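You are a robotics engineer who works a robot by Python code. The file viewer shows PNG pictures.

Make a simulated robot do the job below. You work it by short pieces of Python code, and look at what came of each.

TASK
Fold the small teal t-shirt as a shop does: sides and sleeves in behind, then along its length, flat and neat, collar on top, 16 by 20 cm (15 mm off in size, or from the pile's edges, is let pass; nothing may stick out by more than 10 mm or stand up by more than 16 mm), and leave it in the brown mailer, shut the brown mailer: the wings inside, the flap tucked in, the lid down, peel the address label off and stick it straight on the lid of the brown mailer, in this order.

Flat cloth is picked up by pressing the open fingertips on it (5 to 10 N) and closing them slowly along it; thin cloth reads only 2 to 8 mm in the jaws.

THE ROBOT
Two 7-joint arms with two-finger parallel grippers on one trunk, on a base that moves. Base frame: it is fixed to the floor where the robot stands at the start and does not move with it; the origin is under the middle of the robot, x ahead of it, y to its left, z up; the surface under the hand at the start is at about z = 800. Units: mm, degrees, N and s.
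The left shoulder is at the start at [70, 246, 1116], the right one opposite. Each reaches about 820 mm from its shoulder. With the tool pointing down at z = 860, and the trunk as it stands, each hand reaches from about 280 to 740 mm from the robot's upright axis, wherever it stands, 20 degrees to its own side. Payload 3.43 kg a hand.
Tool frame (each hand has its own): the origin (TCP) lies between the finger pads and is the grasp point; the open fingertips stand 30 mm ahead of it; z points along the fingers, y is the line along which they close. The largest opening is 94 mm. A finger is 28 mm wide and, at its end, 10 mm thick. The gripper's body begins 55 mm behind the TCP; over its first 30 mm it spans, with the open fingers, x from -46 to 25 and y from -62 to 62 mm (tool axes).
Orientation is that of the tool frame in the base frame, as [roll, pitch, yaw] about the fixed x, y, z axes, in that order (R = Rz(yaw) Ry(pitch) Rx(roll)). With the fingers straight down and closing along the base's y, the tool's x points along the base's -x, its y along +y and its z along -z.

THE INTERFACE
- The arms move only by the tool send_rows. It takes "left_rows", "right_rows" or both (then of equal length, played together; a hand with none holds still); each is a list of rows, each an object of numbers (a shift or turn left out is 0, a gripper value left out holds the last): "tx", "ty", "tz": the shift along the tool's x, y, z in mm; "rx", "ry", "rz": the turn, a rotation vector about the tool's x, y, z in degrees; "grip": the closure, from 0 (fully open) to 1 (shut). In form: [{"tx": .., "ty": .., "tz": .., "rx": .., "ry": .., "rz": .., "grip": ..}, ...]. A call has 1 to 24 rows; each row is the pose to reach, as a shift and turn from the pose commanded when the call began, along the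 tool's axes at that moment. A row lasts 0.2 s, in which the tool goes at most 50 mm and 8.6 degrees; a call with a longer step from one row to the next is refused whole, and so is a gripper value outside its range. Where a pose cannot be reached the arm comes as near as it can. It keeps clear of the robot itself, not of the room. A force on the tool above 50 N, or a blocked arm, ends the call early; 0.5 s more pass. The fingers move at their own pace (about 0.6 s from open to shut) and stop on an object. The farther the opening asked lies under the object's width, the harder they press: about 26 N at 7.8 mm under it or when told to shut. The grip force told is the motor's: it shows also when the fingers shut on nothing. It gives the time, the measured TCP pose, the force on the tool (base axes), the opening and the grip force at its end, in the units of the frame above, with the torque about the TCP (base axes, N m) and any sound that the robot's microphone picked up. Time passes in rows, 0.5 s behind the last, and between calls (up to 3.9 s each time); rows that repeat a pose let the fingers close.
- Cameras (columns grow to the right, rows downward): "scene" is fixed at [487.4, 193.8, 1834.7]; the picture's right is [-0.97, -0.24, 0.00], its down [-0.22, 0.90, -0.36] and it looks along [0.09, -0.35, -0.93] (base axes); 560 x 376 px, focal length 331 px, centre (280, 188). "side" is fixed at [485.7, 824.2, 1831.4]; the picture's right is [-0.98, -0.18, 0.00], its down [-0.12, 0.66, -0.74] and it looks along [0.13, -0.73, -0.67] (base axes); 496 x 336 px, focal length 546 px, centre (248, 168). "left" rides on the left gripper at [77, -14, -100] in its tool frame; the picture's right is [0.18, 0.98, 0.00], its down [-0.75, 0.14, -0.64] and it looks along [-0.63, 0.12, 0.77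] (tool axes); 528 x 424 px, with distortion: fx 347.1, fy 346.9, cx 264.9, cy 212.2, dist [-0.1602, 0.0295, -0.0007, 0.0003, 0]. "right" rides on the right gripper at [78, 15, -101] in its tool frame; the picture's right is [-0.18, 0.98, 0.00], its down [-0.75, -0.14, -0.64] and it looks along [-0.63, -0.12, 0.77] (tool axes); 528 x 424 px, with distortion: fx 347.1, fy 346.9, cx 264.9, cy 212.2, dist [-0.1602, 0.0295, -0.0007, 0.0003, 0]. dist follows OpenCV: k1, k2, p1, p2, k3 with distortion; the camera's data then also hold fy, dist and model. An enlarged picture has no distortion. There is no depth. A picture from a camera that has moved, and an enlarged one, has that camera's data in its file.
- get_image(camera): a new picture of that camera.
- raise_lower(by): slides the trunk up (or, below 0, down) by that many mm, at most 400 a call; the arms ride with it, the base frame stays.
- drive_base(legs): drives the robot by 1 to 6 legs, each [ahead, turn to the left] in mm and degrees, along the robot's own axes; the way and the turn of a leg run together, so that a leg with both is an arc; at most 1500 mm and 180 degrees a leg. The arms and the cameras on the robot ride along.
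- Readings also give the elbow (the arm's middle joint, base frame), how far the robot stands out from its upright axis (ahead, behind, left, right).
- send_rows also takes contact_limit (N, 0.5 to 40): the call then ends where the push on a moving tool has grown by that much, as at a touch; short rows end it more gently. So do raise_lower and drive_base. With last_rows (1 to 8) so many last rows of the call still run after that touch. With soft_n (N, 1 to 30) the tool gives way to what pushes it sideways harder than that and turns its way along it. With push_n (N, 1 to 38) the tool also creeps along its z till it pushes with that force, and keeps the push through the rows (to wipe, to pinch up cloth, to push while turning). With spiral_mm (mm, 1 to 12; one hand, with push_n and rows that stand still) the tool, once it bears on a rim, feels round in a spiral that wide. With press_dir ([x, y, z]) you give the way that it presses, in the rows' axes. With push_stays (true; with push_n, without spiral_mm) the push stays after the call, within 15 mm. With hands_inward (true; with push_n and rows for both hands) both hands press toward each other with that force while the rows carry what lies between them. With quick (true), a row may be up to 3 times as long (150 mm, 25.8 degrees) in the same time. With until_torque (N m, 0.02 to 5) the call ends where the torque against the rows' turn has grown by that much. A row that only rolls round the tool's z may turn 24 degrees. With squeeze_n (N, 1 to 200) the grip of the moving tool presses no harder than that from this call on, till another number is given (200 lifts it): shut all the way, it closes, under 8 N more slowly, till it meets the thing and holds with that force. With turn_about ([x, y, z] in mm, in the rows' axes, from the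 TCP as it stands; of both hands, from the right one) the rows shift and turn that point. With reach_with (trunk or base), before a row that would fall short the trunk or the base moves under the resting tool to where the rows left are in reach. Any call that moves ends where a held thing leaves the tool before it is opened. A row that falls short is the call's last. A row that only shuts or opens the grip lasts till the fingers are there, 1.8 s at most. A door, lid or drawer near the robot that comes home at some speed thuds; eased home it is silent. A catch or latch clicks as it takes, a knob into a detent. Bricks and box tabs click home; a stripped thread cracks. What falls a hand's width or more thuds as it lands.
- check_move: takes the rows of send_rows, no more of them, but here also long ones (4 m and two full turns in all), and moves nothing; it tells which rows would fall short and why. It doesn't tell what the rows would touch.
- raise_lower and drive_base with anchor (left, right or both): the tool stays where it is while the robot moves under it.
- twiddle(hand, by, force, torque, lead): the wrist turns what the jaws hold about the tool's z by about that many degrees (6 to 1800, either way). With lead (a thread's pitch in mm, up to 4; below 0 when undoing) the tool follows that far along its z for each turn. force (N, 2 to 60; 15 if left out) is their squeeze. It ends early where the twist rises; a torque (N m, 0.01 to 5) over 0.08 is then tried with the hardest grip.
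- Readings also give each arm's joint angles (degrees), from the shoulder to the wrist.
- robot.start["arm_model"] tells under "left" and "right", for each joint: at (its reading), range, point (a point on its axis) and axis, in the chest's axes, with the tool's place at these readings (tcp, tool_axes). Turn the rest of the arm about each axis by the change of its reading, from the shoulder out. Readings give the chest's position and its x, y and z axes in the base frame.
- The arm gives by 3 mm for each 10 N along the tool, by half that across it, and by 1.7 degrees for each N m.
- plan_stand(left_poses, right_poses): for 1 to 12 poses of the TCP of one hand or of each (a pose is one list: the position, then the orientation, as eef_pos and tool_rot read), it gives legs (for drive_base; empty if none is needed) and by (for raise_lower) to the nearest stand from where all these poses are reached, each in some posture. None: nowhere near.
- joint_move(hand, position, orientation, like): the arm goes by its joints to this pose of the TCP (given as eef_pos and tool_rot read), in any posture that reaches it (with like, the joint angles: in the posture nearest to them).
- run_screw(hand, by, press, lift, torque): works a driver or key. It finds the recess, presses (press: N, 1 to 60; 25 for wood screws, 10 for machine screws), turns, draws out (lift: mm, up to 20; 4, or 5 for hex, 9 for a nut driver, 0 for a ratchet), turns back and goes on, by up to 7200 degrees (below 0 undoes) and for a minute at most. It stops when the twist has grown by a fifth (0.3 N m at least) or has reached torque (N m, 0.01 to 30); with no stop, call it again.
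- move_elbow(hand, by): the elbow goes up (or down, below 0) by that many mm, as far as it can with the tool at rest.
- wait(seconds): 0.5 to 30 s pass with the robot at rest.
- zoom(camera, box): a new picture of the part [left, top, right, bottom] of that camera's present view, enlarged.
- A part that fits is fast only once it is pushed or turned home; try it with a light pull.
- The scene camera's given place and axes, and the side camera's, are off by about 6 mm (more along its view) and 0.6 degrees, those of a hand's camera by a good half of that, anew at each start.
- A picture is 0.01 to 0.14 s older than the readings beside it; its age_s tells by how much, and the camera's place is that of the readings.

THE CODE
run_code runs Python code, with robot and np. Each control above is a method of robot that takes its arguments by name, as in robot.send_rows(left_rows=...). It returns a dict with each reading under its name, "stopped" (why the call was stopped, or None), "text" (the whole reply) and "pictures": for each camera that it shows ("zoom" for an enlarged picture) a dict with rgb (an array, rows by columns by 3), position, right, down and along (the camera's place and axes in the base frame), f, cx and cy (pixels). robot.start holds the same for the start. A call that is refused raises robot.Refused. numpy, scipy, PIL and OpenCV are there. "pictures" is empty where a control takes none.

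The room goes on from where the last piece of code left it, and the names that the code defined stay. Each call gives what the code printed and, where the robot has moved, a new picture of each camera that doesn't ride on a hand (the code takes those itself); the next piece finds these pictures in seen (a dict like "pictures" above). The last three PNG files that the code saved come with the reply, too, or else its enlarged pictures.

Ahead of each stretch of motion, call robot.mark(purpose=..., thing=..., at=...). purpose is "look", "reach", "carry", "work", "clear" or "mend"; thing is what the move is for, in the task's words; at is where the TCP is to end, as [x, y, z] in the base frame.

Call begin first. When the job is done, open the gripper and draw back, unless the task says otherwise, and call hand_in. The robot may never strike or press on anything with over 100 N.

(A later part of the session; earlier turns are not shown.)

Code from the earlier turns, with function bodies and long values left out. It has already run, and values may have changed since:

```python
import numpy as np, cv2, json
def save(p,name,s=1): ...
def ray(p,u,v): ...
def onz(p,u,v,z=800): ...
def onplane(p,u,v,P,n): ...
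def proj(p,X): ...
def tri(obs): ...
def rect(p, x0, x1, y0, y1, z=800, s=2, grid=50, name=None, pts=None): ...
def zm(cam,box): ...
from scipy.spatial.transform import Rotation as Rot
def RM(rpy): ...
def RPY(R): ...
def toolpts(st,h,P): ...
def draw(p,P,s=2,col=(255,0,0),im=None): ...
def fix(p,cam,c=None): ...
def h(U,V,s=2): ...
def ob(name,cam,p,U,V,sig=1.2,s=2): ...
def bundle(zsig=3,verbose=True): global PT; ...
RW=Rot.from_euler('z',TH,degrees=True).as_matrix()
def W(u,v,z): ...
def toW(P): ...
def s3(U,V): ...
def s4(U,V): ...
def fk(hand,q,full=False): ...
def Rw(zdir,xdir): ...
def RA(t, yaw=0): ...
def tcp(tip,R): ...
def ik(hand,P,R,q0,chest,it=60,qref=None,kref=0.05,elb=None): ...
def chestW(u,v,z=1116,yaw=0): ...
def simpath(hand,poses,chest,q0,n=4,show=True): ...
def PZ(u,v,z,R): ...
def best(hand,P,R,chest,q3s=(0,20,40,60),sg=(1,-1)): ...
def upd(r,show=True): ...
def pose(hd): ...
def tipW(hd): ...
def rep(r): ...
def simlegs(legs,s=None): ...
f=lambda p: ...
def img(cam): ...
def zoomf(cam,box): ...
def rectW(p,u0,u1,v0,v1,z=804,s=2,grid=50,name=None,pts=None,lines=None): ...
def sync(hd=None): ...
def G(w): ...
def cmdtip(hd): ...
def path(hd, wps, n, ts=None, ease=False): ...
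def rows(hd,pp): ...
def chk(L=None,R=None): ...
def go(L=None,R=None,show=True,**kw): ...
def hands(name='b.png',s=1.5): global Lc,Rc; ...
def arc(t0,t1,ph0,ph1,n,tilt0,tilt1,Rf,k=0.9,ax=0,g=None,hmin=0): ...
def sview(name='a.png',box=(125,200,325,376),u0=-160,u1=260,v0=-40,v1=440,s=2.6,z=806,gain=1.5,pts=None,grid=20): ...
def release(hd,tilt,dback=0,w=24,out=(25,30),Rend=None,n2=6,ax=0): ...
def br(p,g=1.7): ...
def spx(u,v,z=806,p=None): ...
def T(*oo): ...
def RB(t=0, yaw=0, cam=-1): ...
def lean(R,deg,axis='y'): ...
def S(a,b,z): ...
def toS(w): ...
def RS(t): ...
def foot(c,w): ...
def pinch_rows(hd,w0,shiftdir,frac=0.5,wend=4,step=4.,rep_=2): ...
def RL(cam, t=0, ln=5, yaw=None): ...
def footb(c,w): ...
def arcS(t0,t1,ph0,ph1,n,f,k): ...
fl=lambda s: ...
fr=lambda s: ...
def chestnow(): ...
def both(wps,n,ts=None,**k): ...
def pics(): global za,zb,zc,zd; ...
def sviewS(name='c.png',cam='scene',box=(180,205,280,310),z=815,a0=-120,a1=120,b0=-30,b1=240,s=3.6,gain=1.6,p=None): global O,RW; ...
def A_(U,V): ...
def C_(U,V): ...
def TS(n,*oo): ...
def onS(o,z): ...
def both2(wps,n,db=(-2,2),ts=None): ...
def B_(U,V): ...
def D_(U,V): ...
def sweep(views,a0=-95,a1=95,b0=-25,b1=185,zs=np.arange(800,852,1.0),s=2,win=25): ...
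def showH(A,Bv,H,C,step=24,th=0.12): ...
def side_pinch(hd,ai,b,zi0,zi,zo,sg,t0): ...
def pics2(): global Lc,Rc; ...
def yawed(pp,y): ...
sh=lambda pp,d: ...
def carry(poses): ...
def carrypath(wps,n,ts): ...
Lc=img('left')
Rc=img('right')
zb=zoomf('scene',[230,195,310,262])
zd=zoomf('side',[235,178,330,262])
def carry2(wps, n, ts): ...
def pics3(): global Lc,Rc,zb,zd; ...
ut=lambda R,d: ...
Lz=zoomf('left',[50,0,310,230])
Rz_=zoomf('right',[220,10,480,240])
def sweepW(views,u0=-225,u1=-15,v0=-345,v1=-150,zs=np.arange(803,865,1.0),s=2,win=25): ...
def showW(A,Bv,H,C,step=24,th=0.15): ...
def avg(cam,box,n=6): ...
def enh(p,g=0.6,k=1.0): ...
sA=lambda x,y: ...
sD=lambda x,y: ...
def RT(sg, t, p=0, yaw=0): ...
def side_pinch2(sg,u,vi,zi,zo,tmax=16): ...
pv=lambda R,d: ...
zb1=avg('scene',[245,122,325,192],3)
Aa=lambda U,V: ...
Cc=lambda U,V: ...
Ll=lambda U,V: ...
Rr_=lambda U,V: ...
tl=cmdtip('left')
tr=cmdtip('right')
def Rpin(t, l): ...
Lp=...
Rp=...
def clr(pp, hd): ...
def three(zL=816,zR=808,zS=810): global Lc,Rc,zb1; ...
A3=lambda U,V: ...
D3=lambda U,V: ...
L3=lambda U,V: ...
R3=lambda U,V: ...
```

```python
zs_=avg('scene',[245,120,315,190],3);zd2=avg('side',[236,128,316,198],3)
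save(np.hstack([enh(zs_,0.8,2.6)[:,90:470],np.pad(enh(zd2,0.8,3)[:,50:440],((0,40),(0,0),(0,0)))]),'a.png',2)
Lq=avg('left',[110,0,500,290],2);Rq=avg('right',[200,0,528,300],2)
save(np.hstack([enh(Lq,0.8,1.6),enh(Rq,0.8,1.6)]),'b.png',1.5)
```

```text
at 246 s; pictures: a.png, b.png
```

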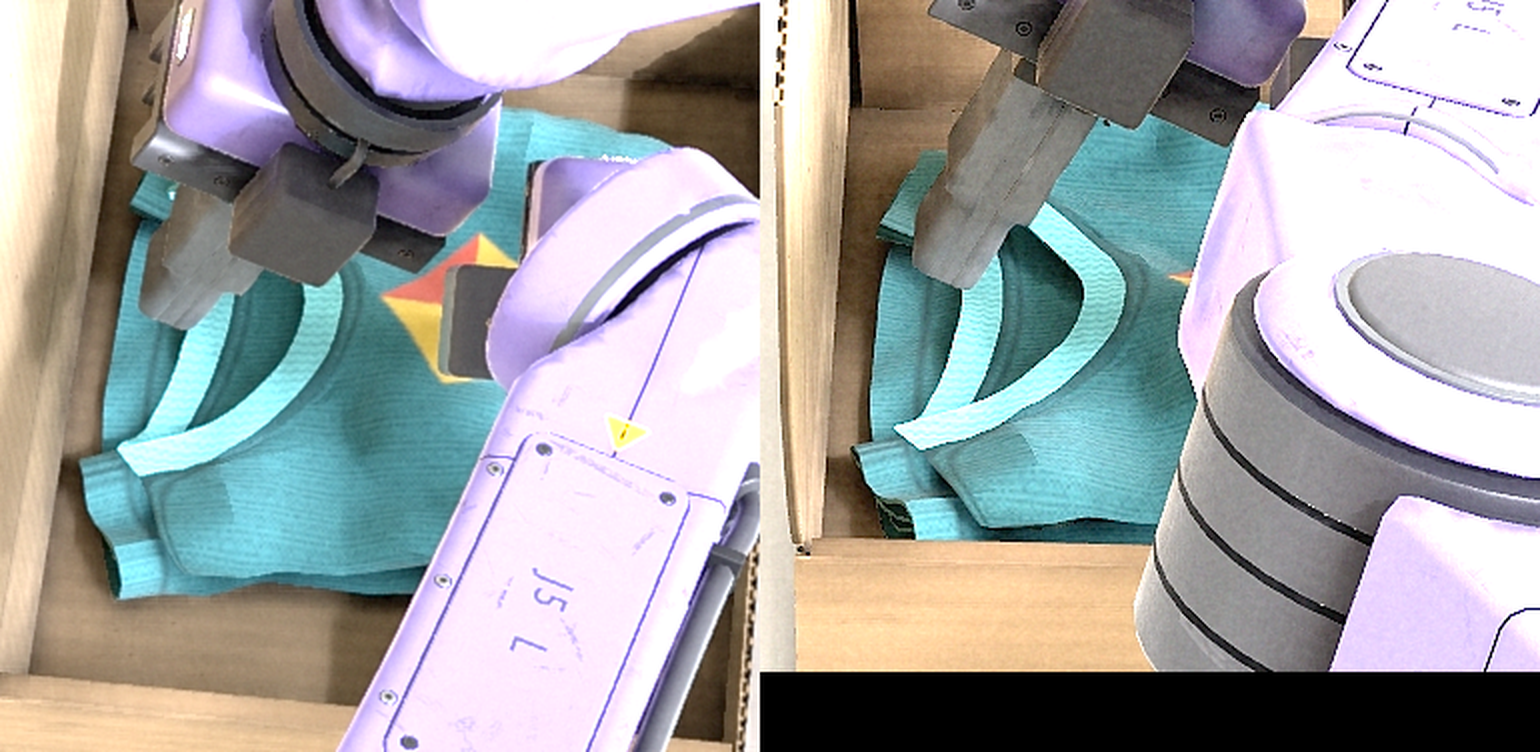

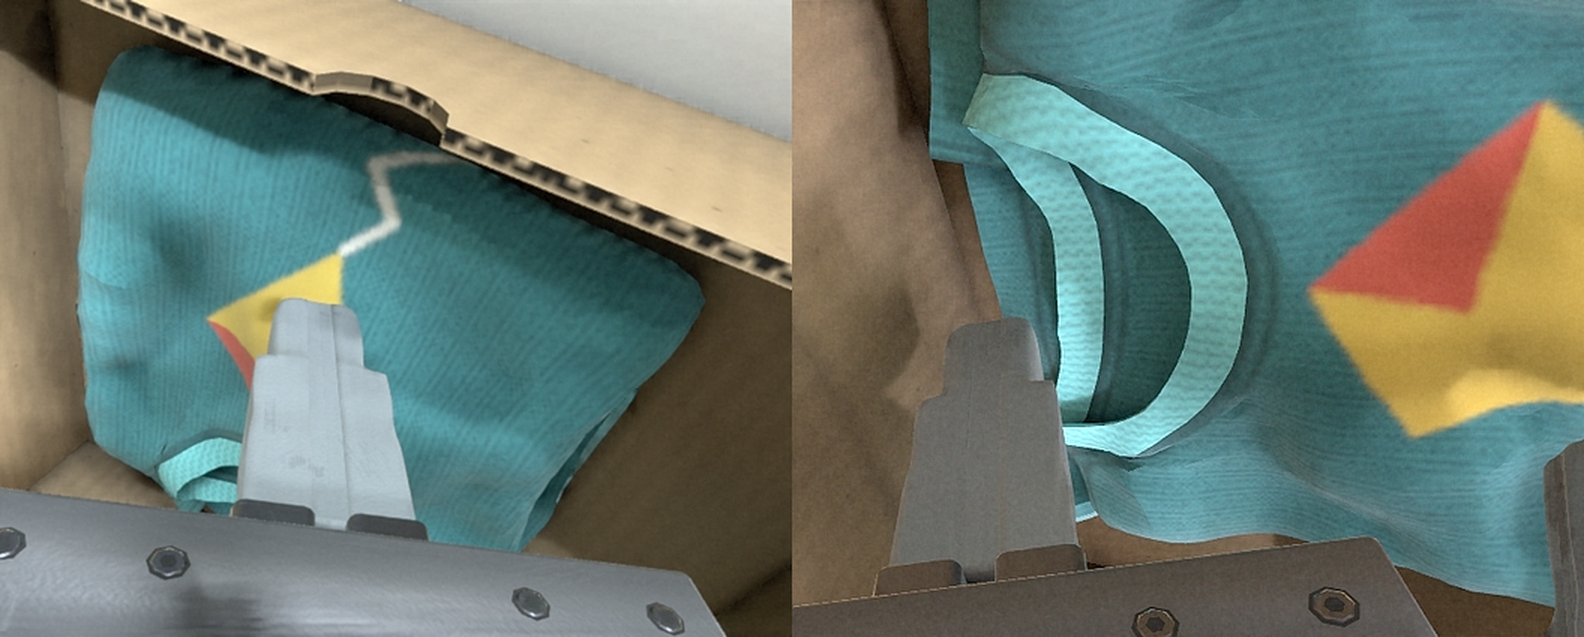

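```python
sA=lambda x,y:(zs_,x/2+90,y/2);sD=lambda x,y:(zd2,(x-760)/2+50,y/2);Lk=lambda x,y:(Lq,x/1.5,y/1.5);Rk=lambda x,y:(Rq,(x-792)/1.5,y/1.5)
print('left collar tip');T(sA(117,448),sD(894,428))
print('left flap tip');T(sA(80,462),sD(852,452))
print('left hem corner top');T(sA(112,570),sD(908,506))
print('left shoulder corner');T(sA(180,562),sD(988,527))
print('right flap tip');T(sA(130,207),sD(878,235),Rk(931,155))
print('right collar tip');T(Lk(176,497),Rk(965,122))
print('kite right');T(sA(478,235),Lk(208,318),Rk(1545,101))
for z in (806,812,820):
  print(z,'right hem corner(side)',toW(onz(*sD(922,152),z)).round(0),'left hem corner(scene)',toW(onz(*sA(118,598),z)).round(0),'left edge',toW(onz(*sA(260,587),z)).round(0),toW(onz(*sA(400,594),z)).round(0))
for z in (818,826,834):
  print(z,'right edge scene',[toW(onz(*sA(x,y),z)).round(0)[:2].tolist() for x,y in((510,109),(590,122),(660,143))],'left cam',[toW(onz(*Lk(x,y),z)).round(0)[:2].tolist() for x,y in((92,438),(80,330),(79,250),(92,130),(115,62))])
print('fold',[toW(onz(*Lk(x,y),815)).round(0)[:2].tolist() for x,y in((140,47),(210,58),(430,145),(560,200),(690,275))])
print('left side',[toW(onz(*Lk(x,y),812)).round(0)[:2].tolist() for x,y in((704,298),(640,392),(560,500),(530,548))])
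```

```text
left collar tip
[ -30.3 -215.5  817.9] [0.2, 0.2]
left flap tip
[ -18.3 -212.6  810.8] [0.2, 0.2]
left hem corner top
[ -36.3 -166.3  833.5] [0.1, 0.1]
left shoulder corner
[ -56.6 -179.3  814.5] [1.8, 1.8]
right flap tip
[ -22.8 -301.   819. ] [1.2, 1.0, 0.5]
right collar tip
[ -38.5 -309.4  824.3] [1.1, 1.1]
kite right
[-136.8 -303.   821.2] [0.5, 0.7, 1.2]
806 right hem corner(side) [ -34. -355.  806.] left hem corner(scene) [ -36. -169.  806.] left edge [ -80. -178.  806.] [-125. -180.  806.]
812 right hem corner(side) [ -34. -348.  812.] left hem corner(scene) [ -37. -166.  812.] left edge [ -81. -175.  812.] [-125. -177.  812.]
820 right hem corner(side) [ -35. -338.  820.] left hem corner(scene) [ -38. -163.  820.] left edge [ -81. -172.  820.] [-125. -174.  820.]
818 right edge scene [[-143.0, -354.0], [-170.0, -352.0], [-194.0, -346.0]] left cam [[-37.0, -363.0], [-99.0, -364.0], [-135.0, -360.0], [-179.0, -351.0], [-200.0, -341.0]]
826 right edge scene [[-143.0, -349.0], [-170.0, -347.0], [-193.0, -341.0]] left cam [[-49.0, -354.0], [-108.0, -355.0], [-142.0, -352.0], [-183.0, -343.0], [-203.0, -334.0]]
834 right edge scene [[-143.0, -344.0], [-170.0, -342.0], [-193.0, -336.0]] left cam [[-61.0, -346.0], [-117.0, -347.0], [-149.0, -344.0], [-188.0, -336.0], [-206.0, -327.0]]
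fold [[-205.0, -335.0], [-209.0, -313.0], [-209.0, -252.0], [-209.0, -220.0], [-205.0, -188.0]]
left side [[-201.0, -182.0], [-173.0, -181.0], [-130.0, -179.0], [-105.0, -177.0]]
at 246 s; pictures: none, as the robot has not moved
```

```python
sync()
Rp=path('right',[((-30,-259,825),Rpin(32,3),0),((-28,-259,812),Rpin(32,3),0)],6,ts=[3.5,6])
Lp=path('left',[((-168,-252,834),None,0),((-168,-252,828),None,0)],6,ts=[3.5,6])
print(clr(Rp,'right')[-1],clr(Lp,'left')[-1])
if chk(Lp,Rp):
    robot.mark(purpose='work',thing='small teal t-shirt: hold the hem, draw the fold to length',at=W(-184,-234,844).tolist())
    r=go(Lp,Rp,show=False)
    r=go(None,[Rp[-1]]*7,push_n=5,push_stays=True)
    r=go(path('left',[((-168,-252,817),None,None)],3))
pics3()
```

```text
(-20, -75, 850, -291, -215) (-134, -129, 870, -269, -145)
every row is in reach
t 251.6 stopped: None base [181.1, 102.7, -21.1] chest z 1165.0
  extra {'left_mean force': [1.64, -1.97, -1.41], 'right_mean force': [-2.25, -1.7, 1.08], 'right_still pressing with': 5, "right joints allow a turn about the tool's z of": [140.0, 0.0]}
  left tip [-168.7 -251.7  828.6] z [ 0.14 -0.47 -0.87] x [-0.99 -0.07 -0.12] F [ 1.4 -2.3 -1.5] w 0.0 gf 19.3 q [85, -23, 67, 53, -87, -55, 134] elb [-143.  163. 1129.]
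  right tip [ -26.7 -258.8  810.5] z [ 0.53  0.04 -0.85] x [ 0.   -1.   -0.05] F [-3.4 -1.3  2.3] w 0.0 gf 20.2 q [112, 27, 24, 87, -41, -10, -96] elb [-376. -251. 1238.]
t 252.6 stopped: None base [181.1, 102.7, -21.1] chest z 1166.3
  extra {'right_still pressing with': 5, "left joints allow a turn about the tool's z of": [210.0, -40.0]}
  left tip [-168.3 -251.7  818.2] z [ 0.14 -0.47 -0.87] x [-0.99 -0.07 -0.12] F [ 0.9 -2.  -0.1] w 0.0 gf 18.8 q [81, -23, 69, 52, -91, -56, 133] elb [-145.  164. 1116.]
  right tip [ -26.8 -258.7  810.5] z [ 0.53  0.04 -0.85] x [ 0.   -1.   -0.05] F [-3.2 -1.3  2.6] w 0.0 gf 19.9 q [112, 27, 24, 86, -41, -10, -96] elb [-376. -251. 1238.]
at 253 s; pictures: scene, side, b.png, a.png
```

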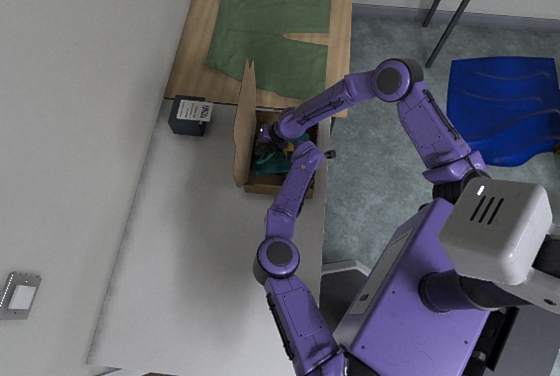

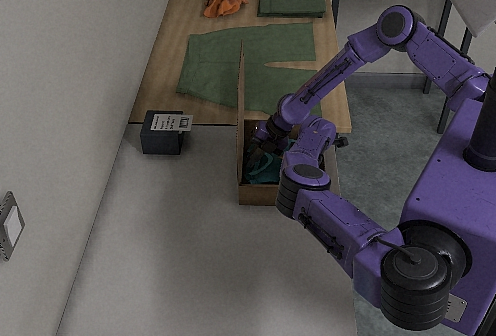

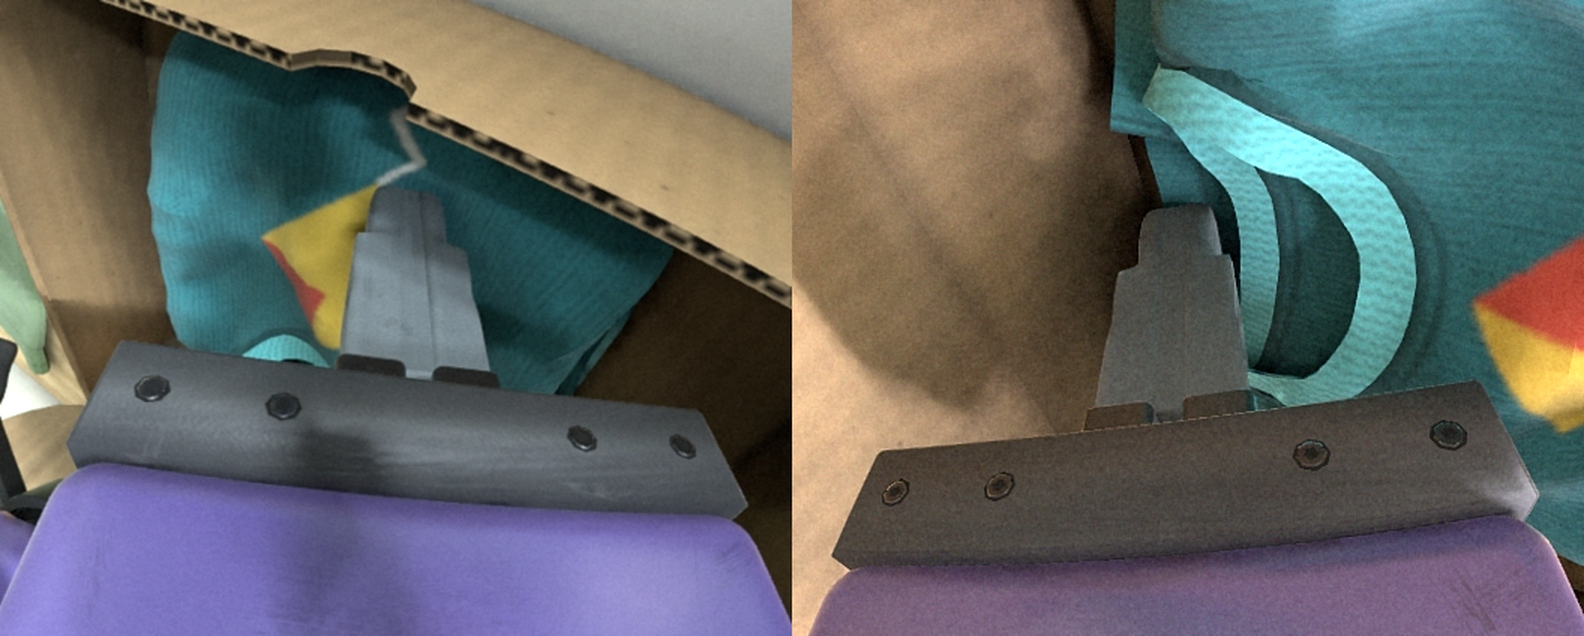

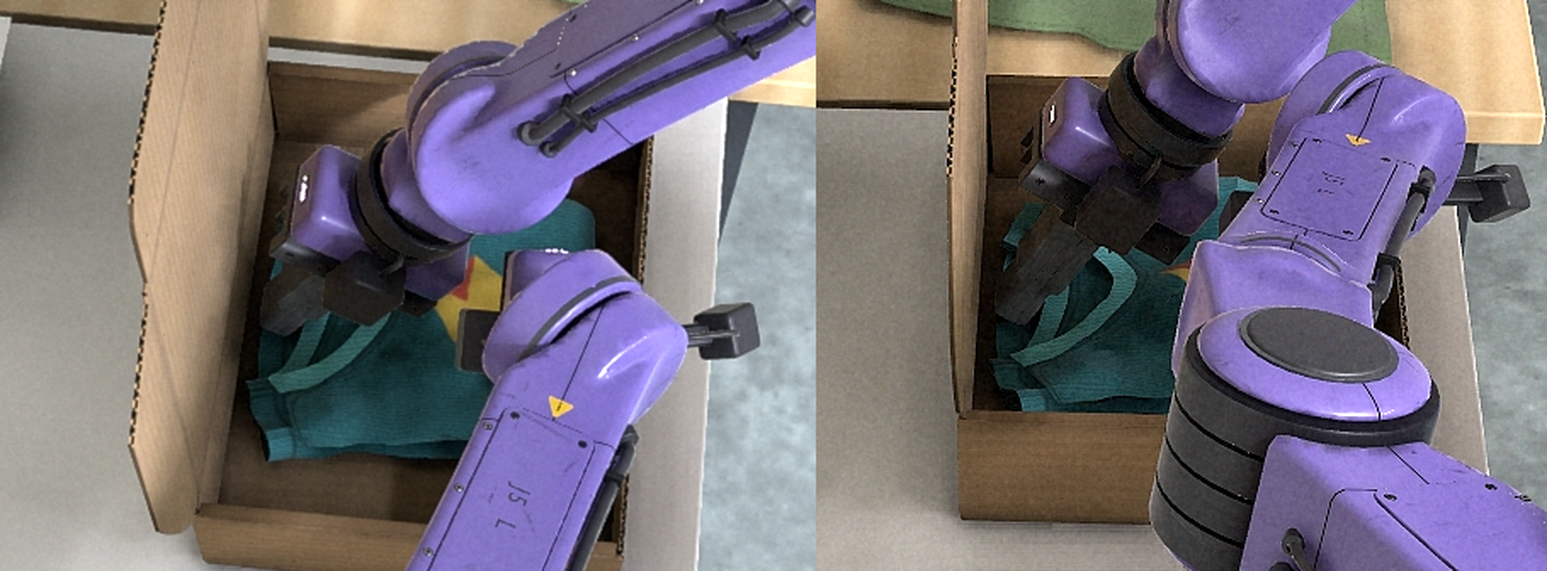

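```python
zb0=avg('scene',[245,122,325,192],3)
Lp=path('left',[((-179,-248,817.5),None,None)],6)
if chk(Lp): r=go(Lp)
zb1=avg('scene',[245,122,325,192],3);hands()
save(np.hstack([np.clip(rectW(p_,-240,0,-380,-100,z=816,s=2.6,grid=10)*2,0,255).astype(np.uint8) for p_ in (zb0,zb1)]),'a.png',1)
```

```text
every row is in reach
t 254.2 stopped: None base [181.1, 102.7, -21.1] chest z 1166.3
  extra {'right_still pressing with': 5, "left joints allow a turn about the tool's z of": [210.0, -30.0]}
  left tip [-179.4 -247.7  818.6] z [ 0.14 -0.47 -0.87] x [-0.99 -0.07 -0.12] F [ 1.4 -2.6 -0.8] w 0.0 gf 19.5 q [82, -23, 68, 55, -92, -56, 136] elb [-143.  165. 1121.]
  right tip [ -26.7 -258.7  810.4] z [ 0.53  0.04 -0.85] x [ 0.   -1.   -0.05] F [-3.3 -1.5  2.9] w 0.0 gf 20.5 q [112, 27, 24, 86, -41, -10, -96] elb [-376. -251. 1238.]
at 254 s; pictures: scene, side, b.png, a.png
```

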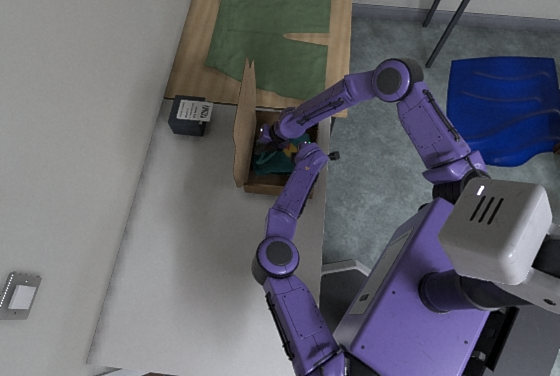

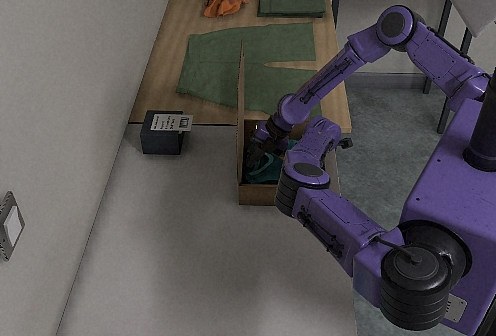

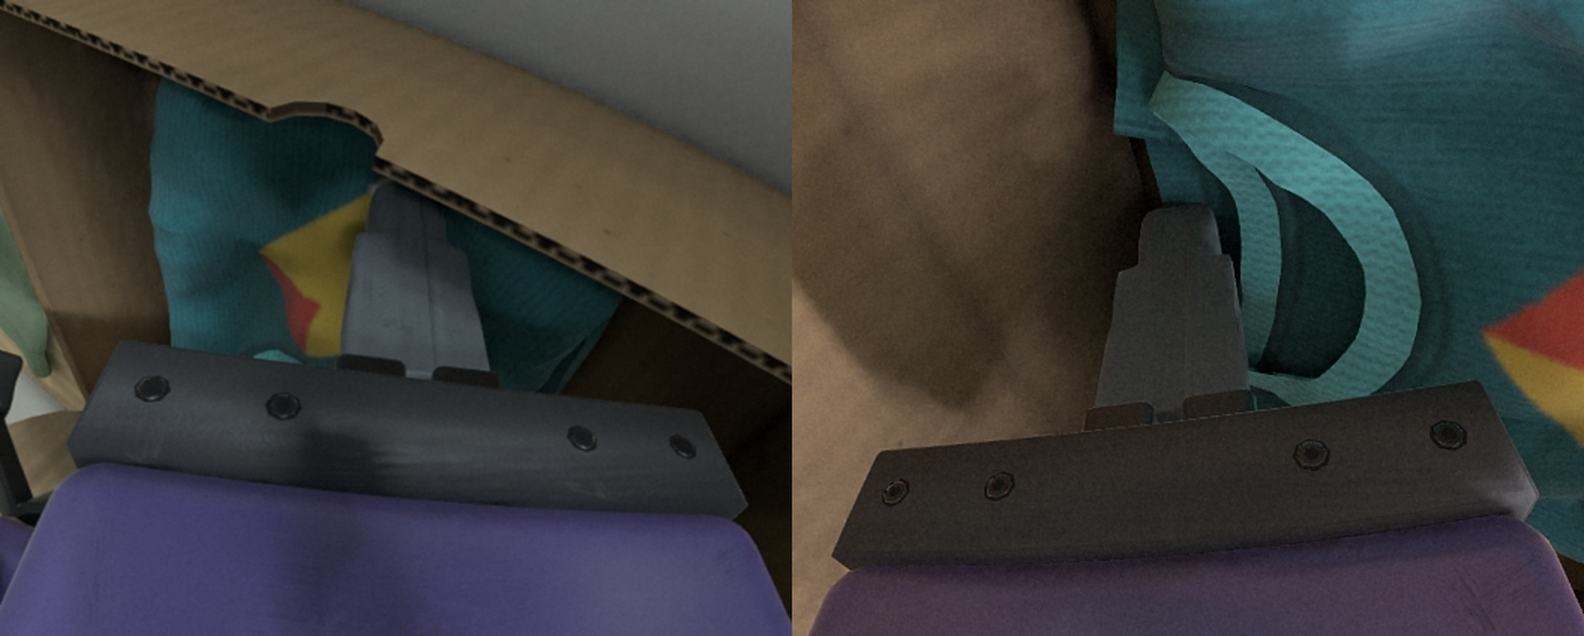

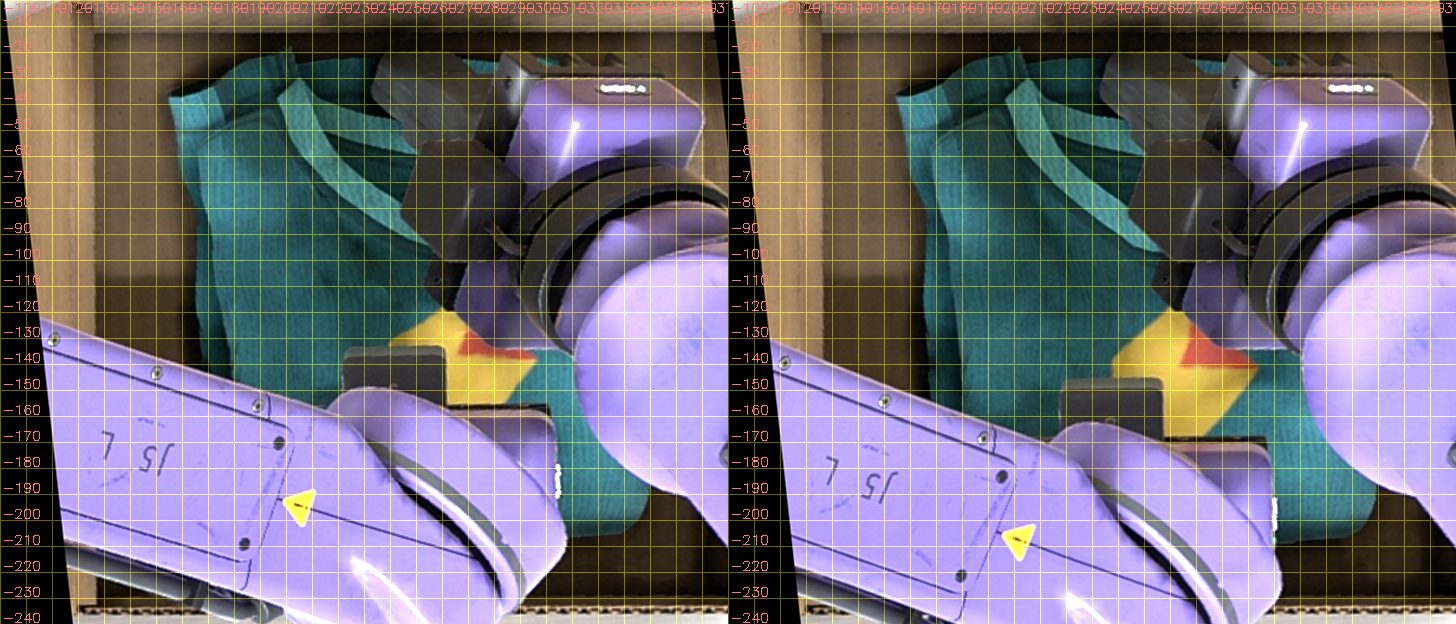

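```python
Lp=path('left',[((-180,-248,815.5),None,None),((-191,-244,814.5),RT(1,27,3),None)],7,ts=[1.5,7])
if chk(Lp): r=go(Lp)
zb1=avg('scene',[245,122,325,192],3);hands()
save(np.hstack([np.clip(rectW(p_,-240,0,-380,-100,z=816,s=2.6,grid=10)*2,0,255).astype(np.uint8) for p_ in (zb0,zb1)]),'a.png',1)
```

```text
every row is in reach
t 257.3 stopped: None base [181.1, 102.7, -21.1] chest z 1166.3
  extra {'right_still pressing with': 5, "left joints allow a turn about the tool's z of": [210.0, -40.0]}
  left tip [-191.2 -243.8  815.8] z [ 0.05 -0.46 -0.89] x [-1.   -0.02 -0.05] F [ 2.5 -2.6  0.7] w 0.0 gf 18.9 q [81, -22, 70, 55, -87, -55, 130] elb [-138.  168. 1116.]
  right tip [ -26.6 -258.6  810.4] z [ 0.53  0.04 -0.85] x [ 0.   -1.   -0.05] F [-3.4 -1.8  2.9] w 0.0 gf 20.3 q [112, 27, 24, 86, -41, -10, -96] elb [-376. -251. 1238.]
at 258 s; pictures: scene, side, b.png, a.png
```

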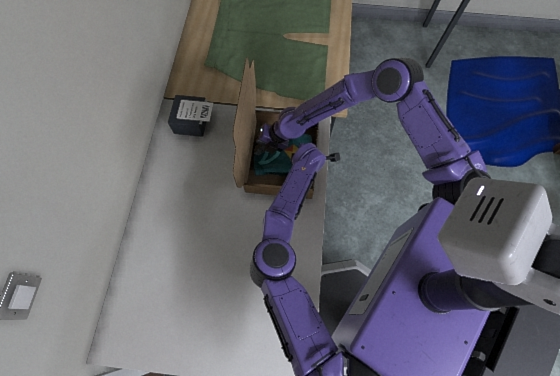

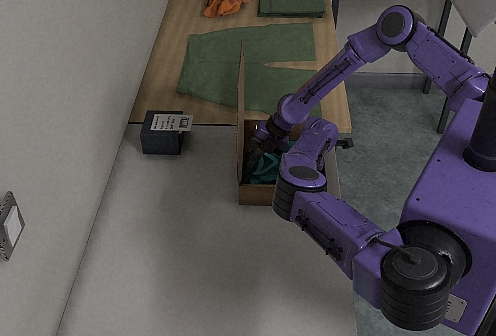

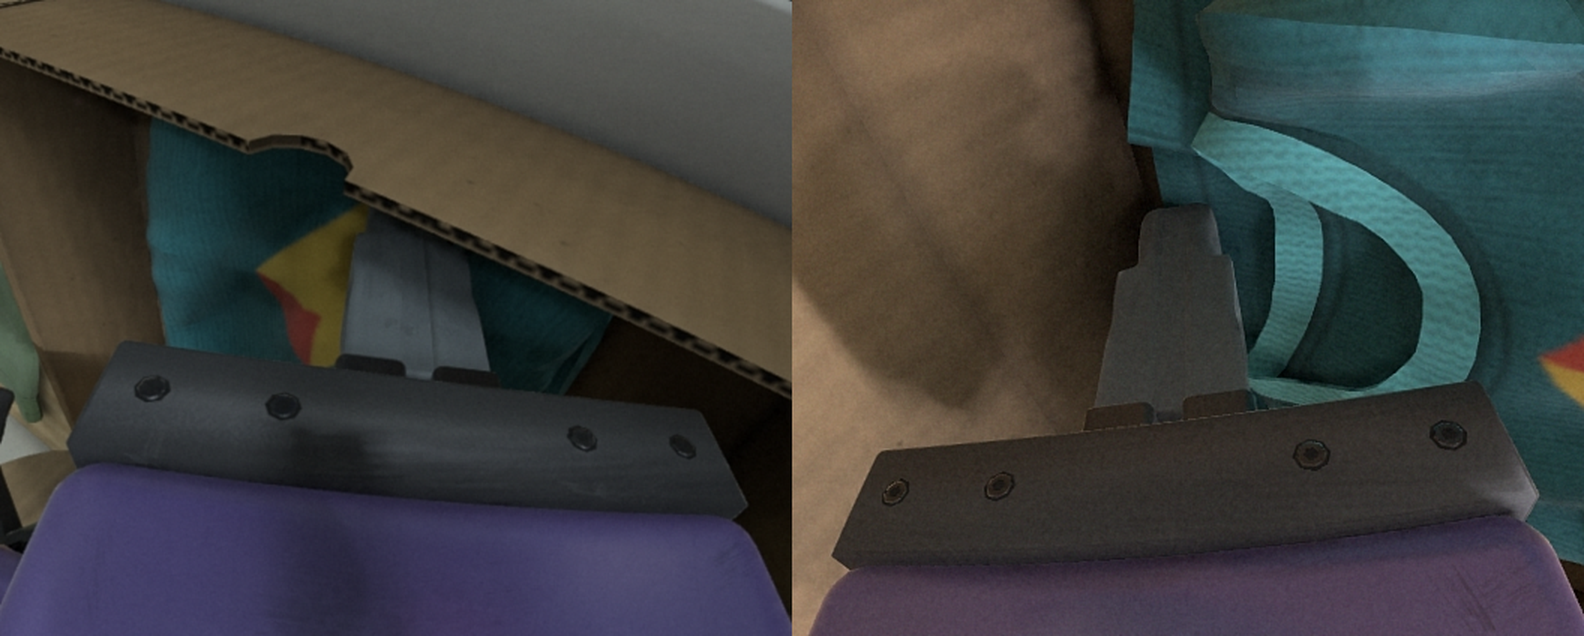

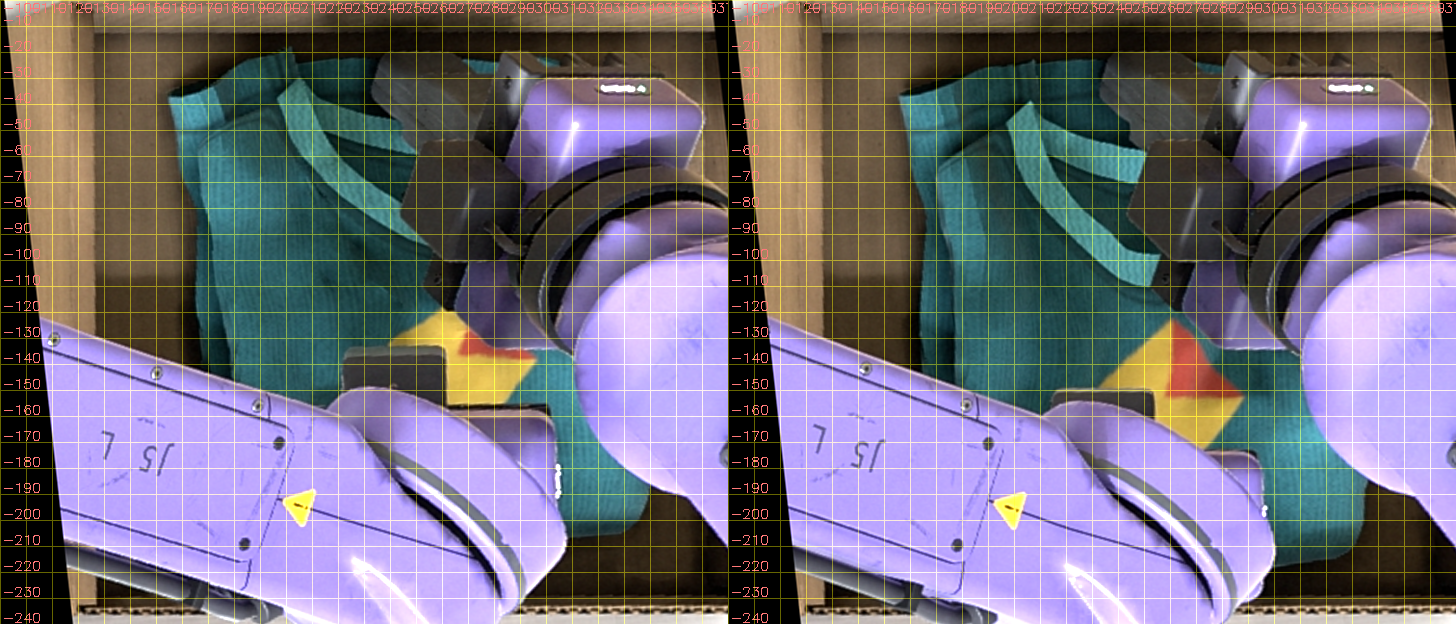

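```python
def Rside(sg,t,l): # closing along u, camera outward; fingers lean to +u by t and inward by l
    t=np.radians(t);return ut(Rw([np.sin(t),0,-np.cos(t)],[0,sg,0]),-sg*l)
sync('left')
tl=cmdtip('left')
Lp=path('left',[(tl+[0,2,14],None,0),(tl+[6,14,45],RT(1,22,3),0)],4,ts=[2,4])
if chk(Lp):
    robot.mark(purpose='clear',thing='small teal t-shirt',at=W(-186,-218,890).tolist())
    r=go(Lp,show=False)
sync()
tr=cmdtip('right')
Rz=lambda d:Rot.from_euler('z',d,degrees=True).as_matrix()
Lp=path('left',[((-150,-185,905),Rz(-45)@RT(1,10,3),30),((-95,-152,915),Rside(1,5,4),56)],16,ts=[8,16])
Rp=path('right',[(tr+[-4,0,14],None,0),((-55,-285,875),Rpin(24,4),15),((-95,-352,915),Rside(-1,5,4),56)],16,ts=[2.5,8,16])
print(clr(Rp,'right'));print(clr(Lp,'left'))
if chk(Lp,Rp):
    robot.mark(purpose='reach',thing='small teal t-shirt: its two side edges',at=W(-98,-150,945).tolist())
    r=go(Lp,Rp)
    pics3()
```

```text
left hand would fall short: row 4 (row 4: the arm would meet the other arm; short by 22.0 mm and 3.0 degrees; the last pose is in reach with the trunk moved by 50.0 mm; with reach_with the robot looks for a place from which the rows are in reach)
[(-19, -75, 853, -290, -215), (-21, -76, 859, -290, -215), (-23, -76, 867, -291, -216), (-24, -75, 878, -294, -219), (-26, -75, 891, -299, -224), (-28, -75, 904, -305, -230), (-31, -75, 915, -312, -237), (-33, -74, 926, -319, -243), (-33, -71, 936, -325, -250), (-34, -67, 946, -332, -257), (-35, -63, 955, -339, -265), (-36, -59, 964, -347, -273), (-37, -56, 972, -356, -282), (-38, -52, 980, -365, -291), (-39, -48, 986, -375, -301), (-41, -44, 992, -385, -312)]
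[(-139, -122, 881, -256, -130), (-130, -112, 899, -253, -123), (-120, -102, 917, -250, -116), (-111, -92, 933, -246, -112), (-102, -83, 947, -243, -108), (-95, -75, 960, -239, -106), (-88, -68, 970, -236, -106), (-80, -61, 977, -232, -107), (-73, -59, 981, -226, -106), (-67, -57, 985, -219, -106), (-61, -55, 988, -215, -107), (-57, -53, 992, -211, -108), (-52, -50, 995, -207, -110), (-48, -48, 995, -202, -113), (-44, -46, 994, -198, -116), (-41, -44, 992, -192, -119)]
left hand would fall short: row 3 (row 3: the arm would meet the other arm; short by 15.0 mm and 5.0 degrees; another posture of the arm reaches the last pose; with reach_with the robot looks for a place from which the rows are in reach)
at 262 s; pictures: scene, side
```

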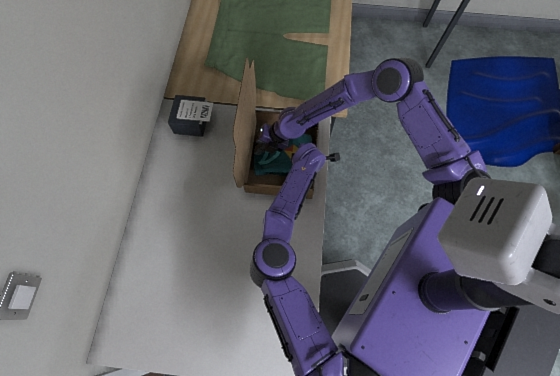

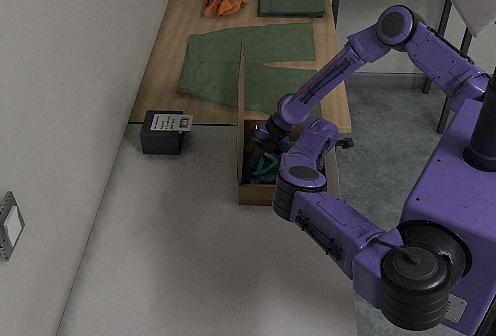

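```python
tl=cmdtip('left');tr=cmdtip('right')
Lp=path('left',[(tl+[0,4,14],None,0),(tl+[2,28,48],RT(1,25,3),0),((-160,-175,905),Rz(-35)@RT(1,14,3),25),((-95,-152,915),Rside(1,5,4),56)],20,ts=[2,5,11,20])
Rp=path('right',[(tr,None,0),(tr+[-4,0,14],None,0),((-55,-285,875),Rpin(24,4),15),((-95,-352,915),Rside(-1,5,4),56)],20,ts=[3,5.5,11,20])
if chk(Lp,Rp):
    robot.mark(purpose='reach',thing='small teal t-shirt: its two side edges',at=W(-98,-150,945).tolist())
    r=go(Lp,Rp)
    pics3()
```

```text
every row is in reach
t 268.6 stopped: None base [181.1, 102.7, -21.1] chest z 1167.2
  extra {"left joints allow a turn about the tool's z of": [210.0, -150.0], "right joints allow a turn about the tool's z of": [300.0, -90.0]}
  left tip [ -95.5 -152.2  914.1] z [ 0.09 -0.07 -0.99] x [ 0.01  1.   -0.07] F [-0.1 -0.4  0.1] w 56.0 gf 0.0 q [88, -11, 86, 58, -65, -100, 39] elb [ -95.  198. 1155.]
  right tip [ -94.5 -351.2  913.9] z [ 0.09  0.07 -0.99] x [-0.   -1.   -0.07] F [-0.3 -0.6 -0.3] w 56.4 gf 0.0 q [119, 30, 27, 69, -19, -69, -92] elb [-399. -253. 1270.]
at 269 s; pictures: scene, side, b.png, a.png
```

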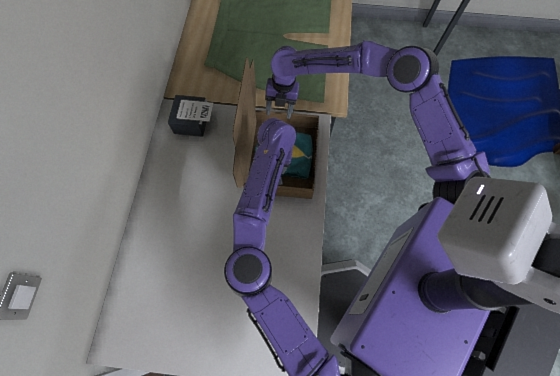

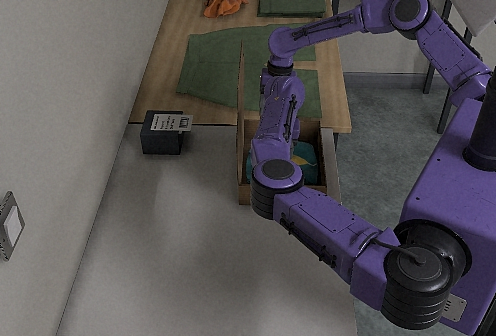

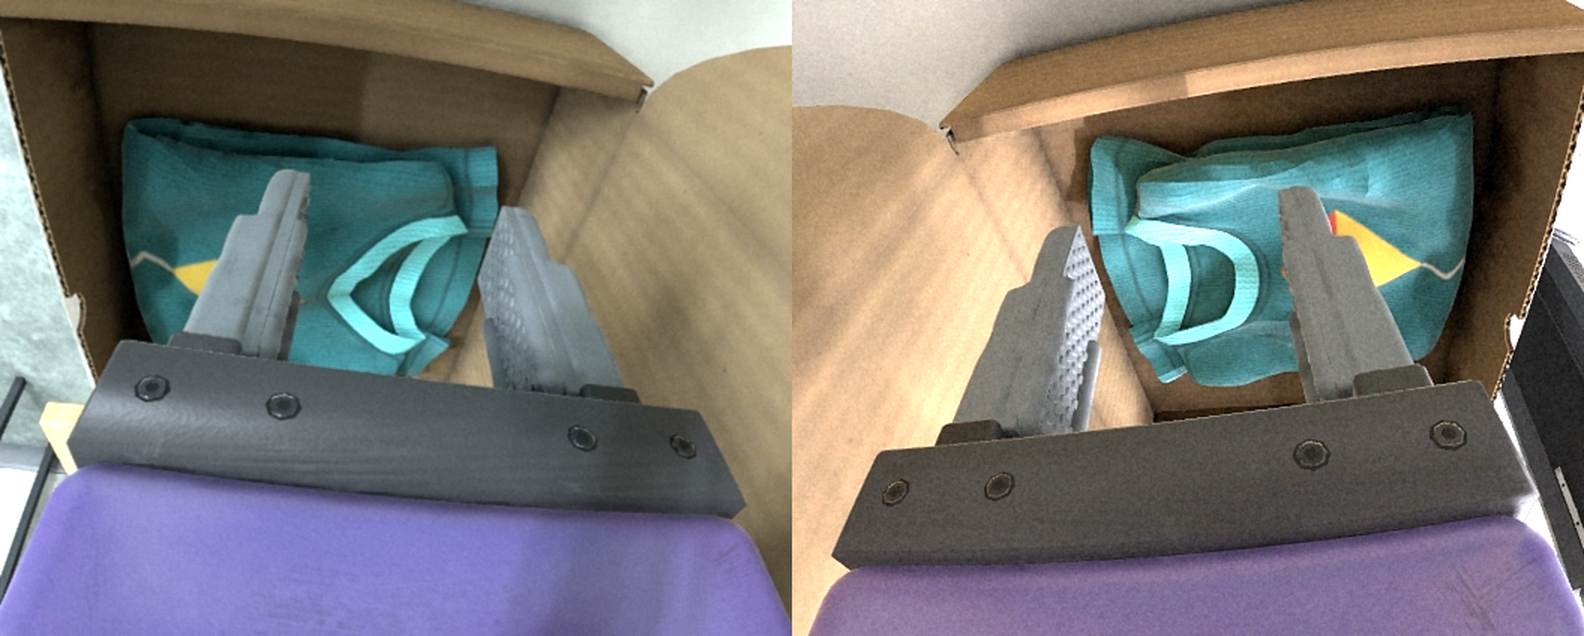

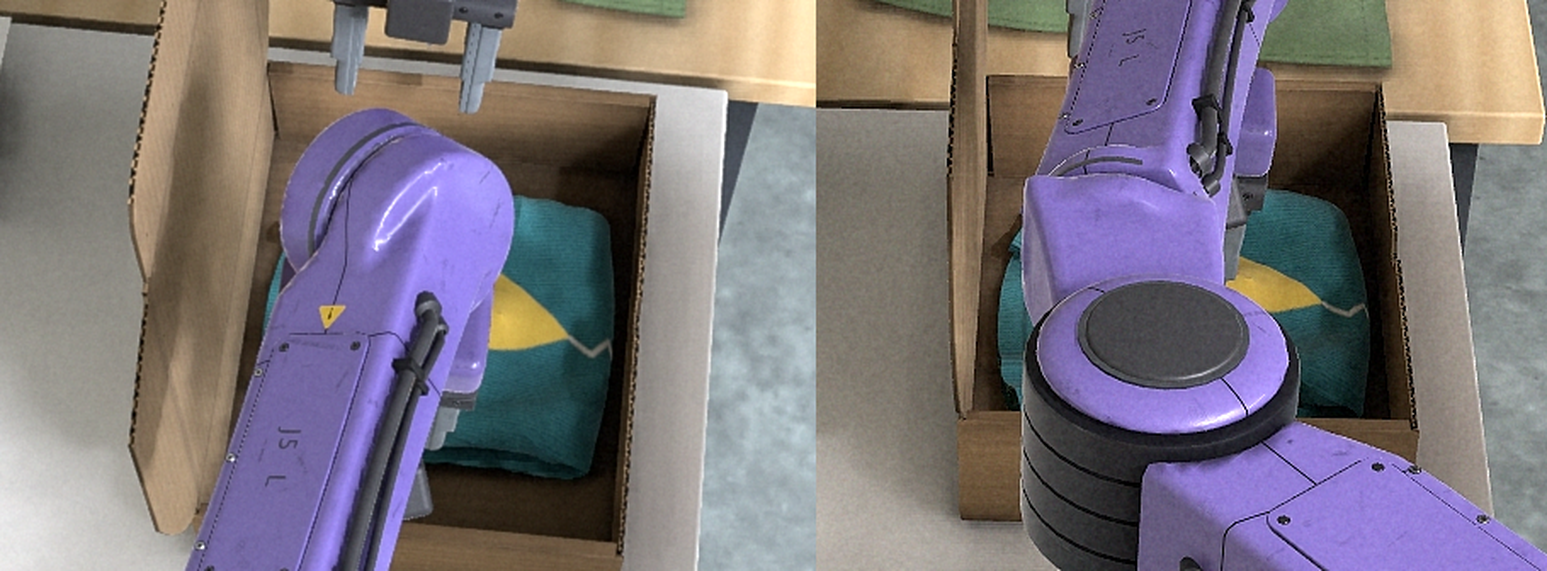

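```python
def outline(zL=812,zR=812,bl=(50,40,370,290),br_=(170,40,490,290),k=1.6):
    global Lz,Rz_,zs_,zd2
    Lz=avg('left',list(bl),2);Rz_=avg('right',list(br_),2);zs_=avg('scene',[245,122,325,192],2);zd2=avg('side',[240,128,330,200],2)
    ims=[np.clip(rectW(p_,-240,0,-385,-125,z=z,s=3,grid=20)*k,0,255).astype(np.uint8) for p_,z in ((Lz,zL),(Rz_,zR))]
    save(np.hstack(ims),'a.png',1)
    save(np.hstack([enh(Lz,0.8,k),enh(Rz_,0.8,k)]),'b.png',1.5)
    save(np.clip(rectW(zs_,-240,0,-385,-125,z=815,s=3,grid=20)*2,0,255).astype(np.uint8),'c.png',1)
outline()
print(toW(Lz['position']),toW(Rz_['position']))
```

```text
[-122.96975028  -65.53640031 1043.61890873] [-123.20244258 -440.20083061 1036.41648639]
at 269 s; pictures: a.png, b.png, c.png
```

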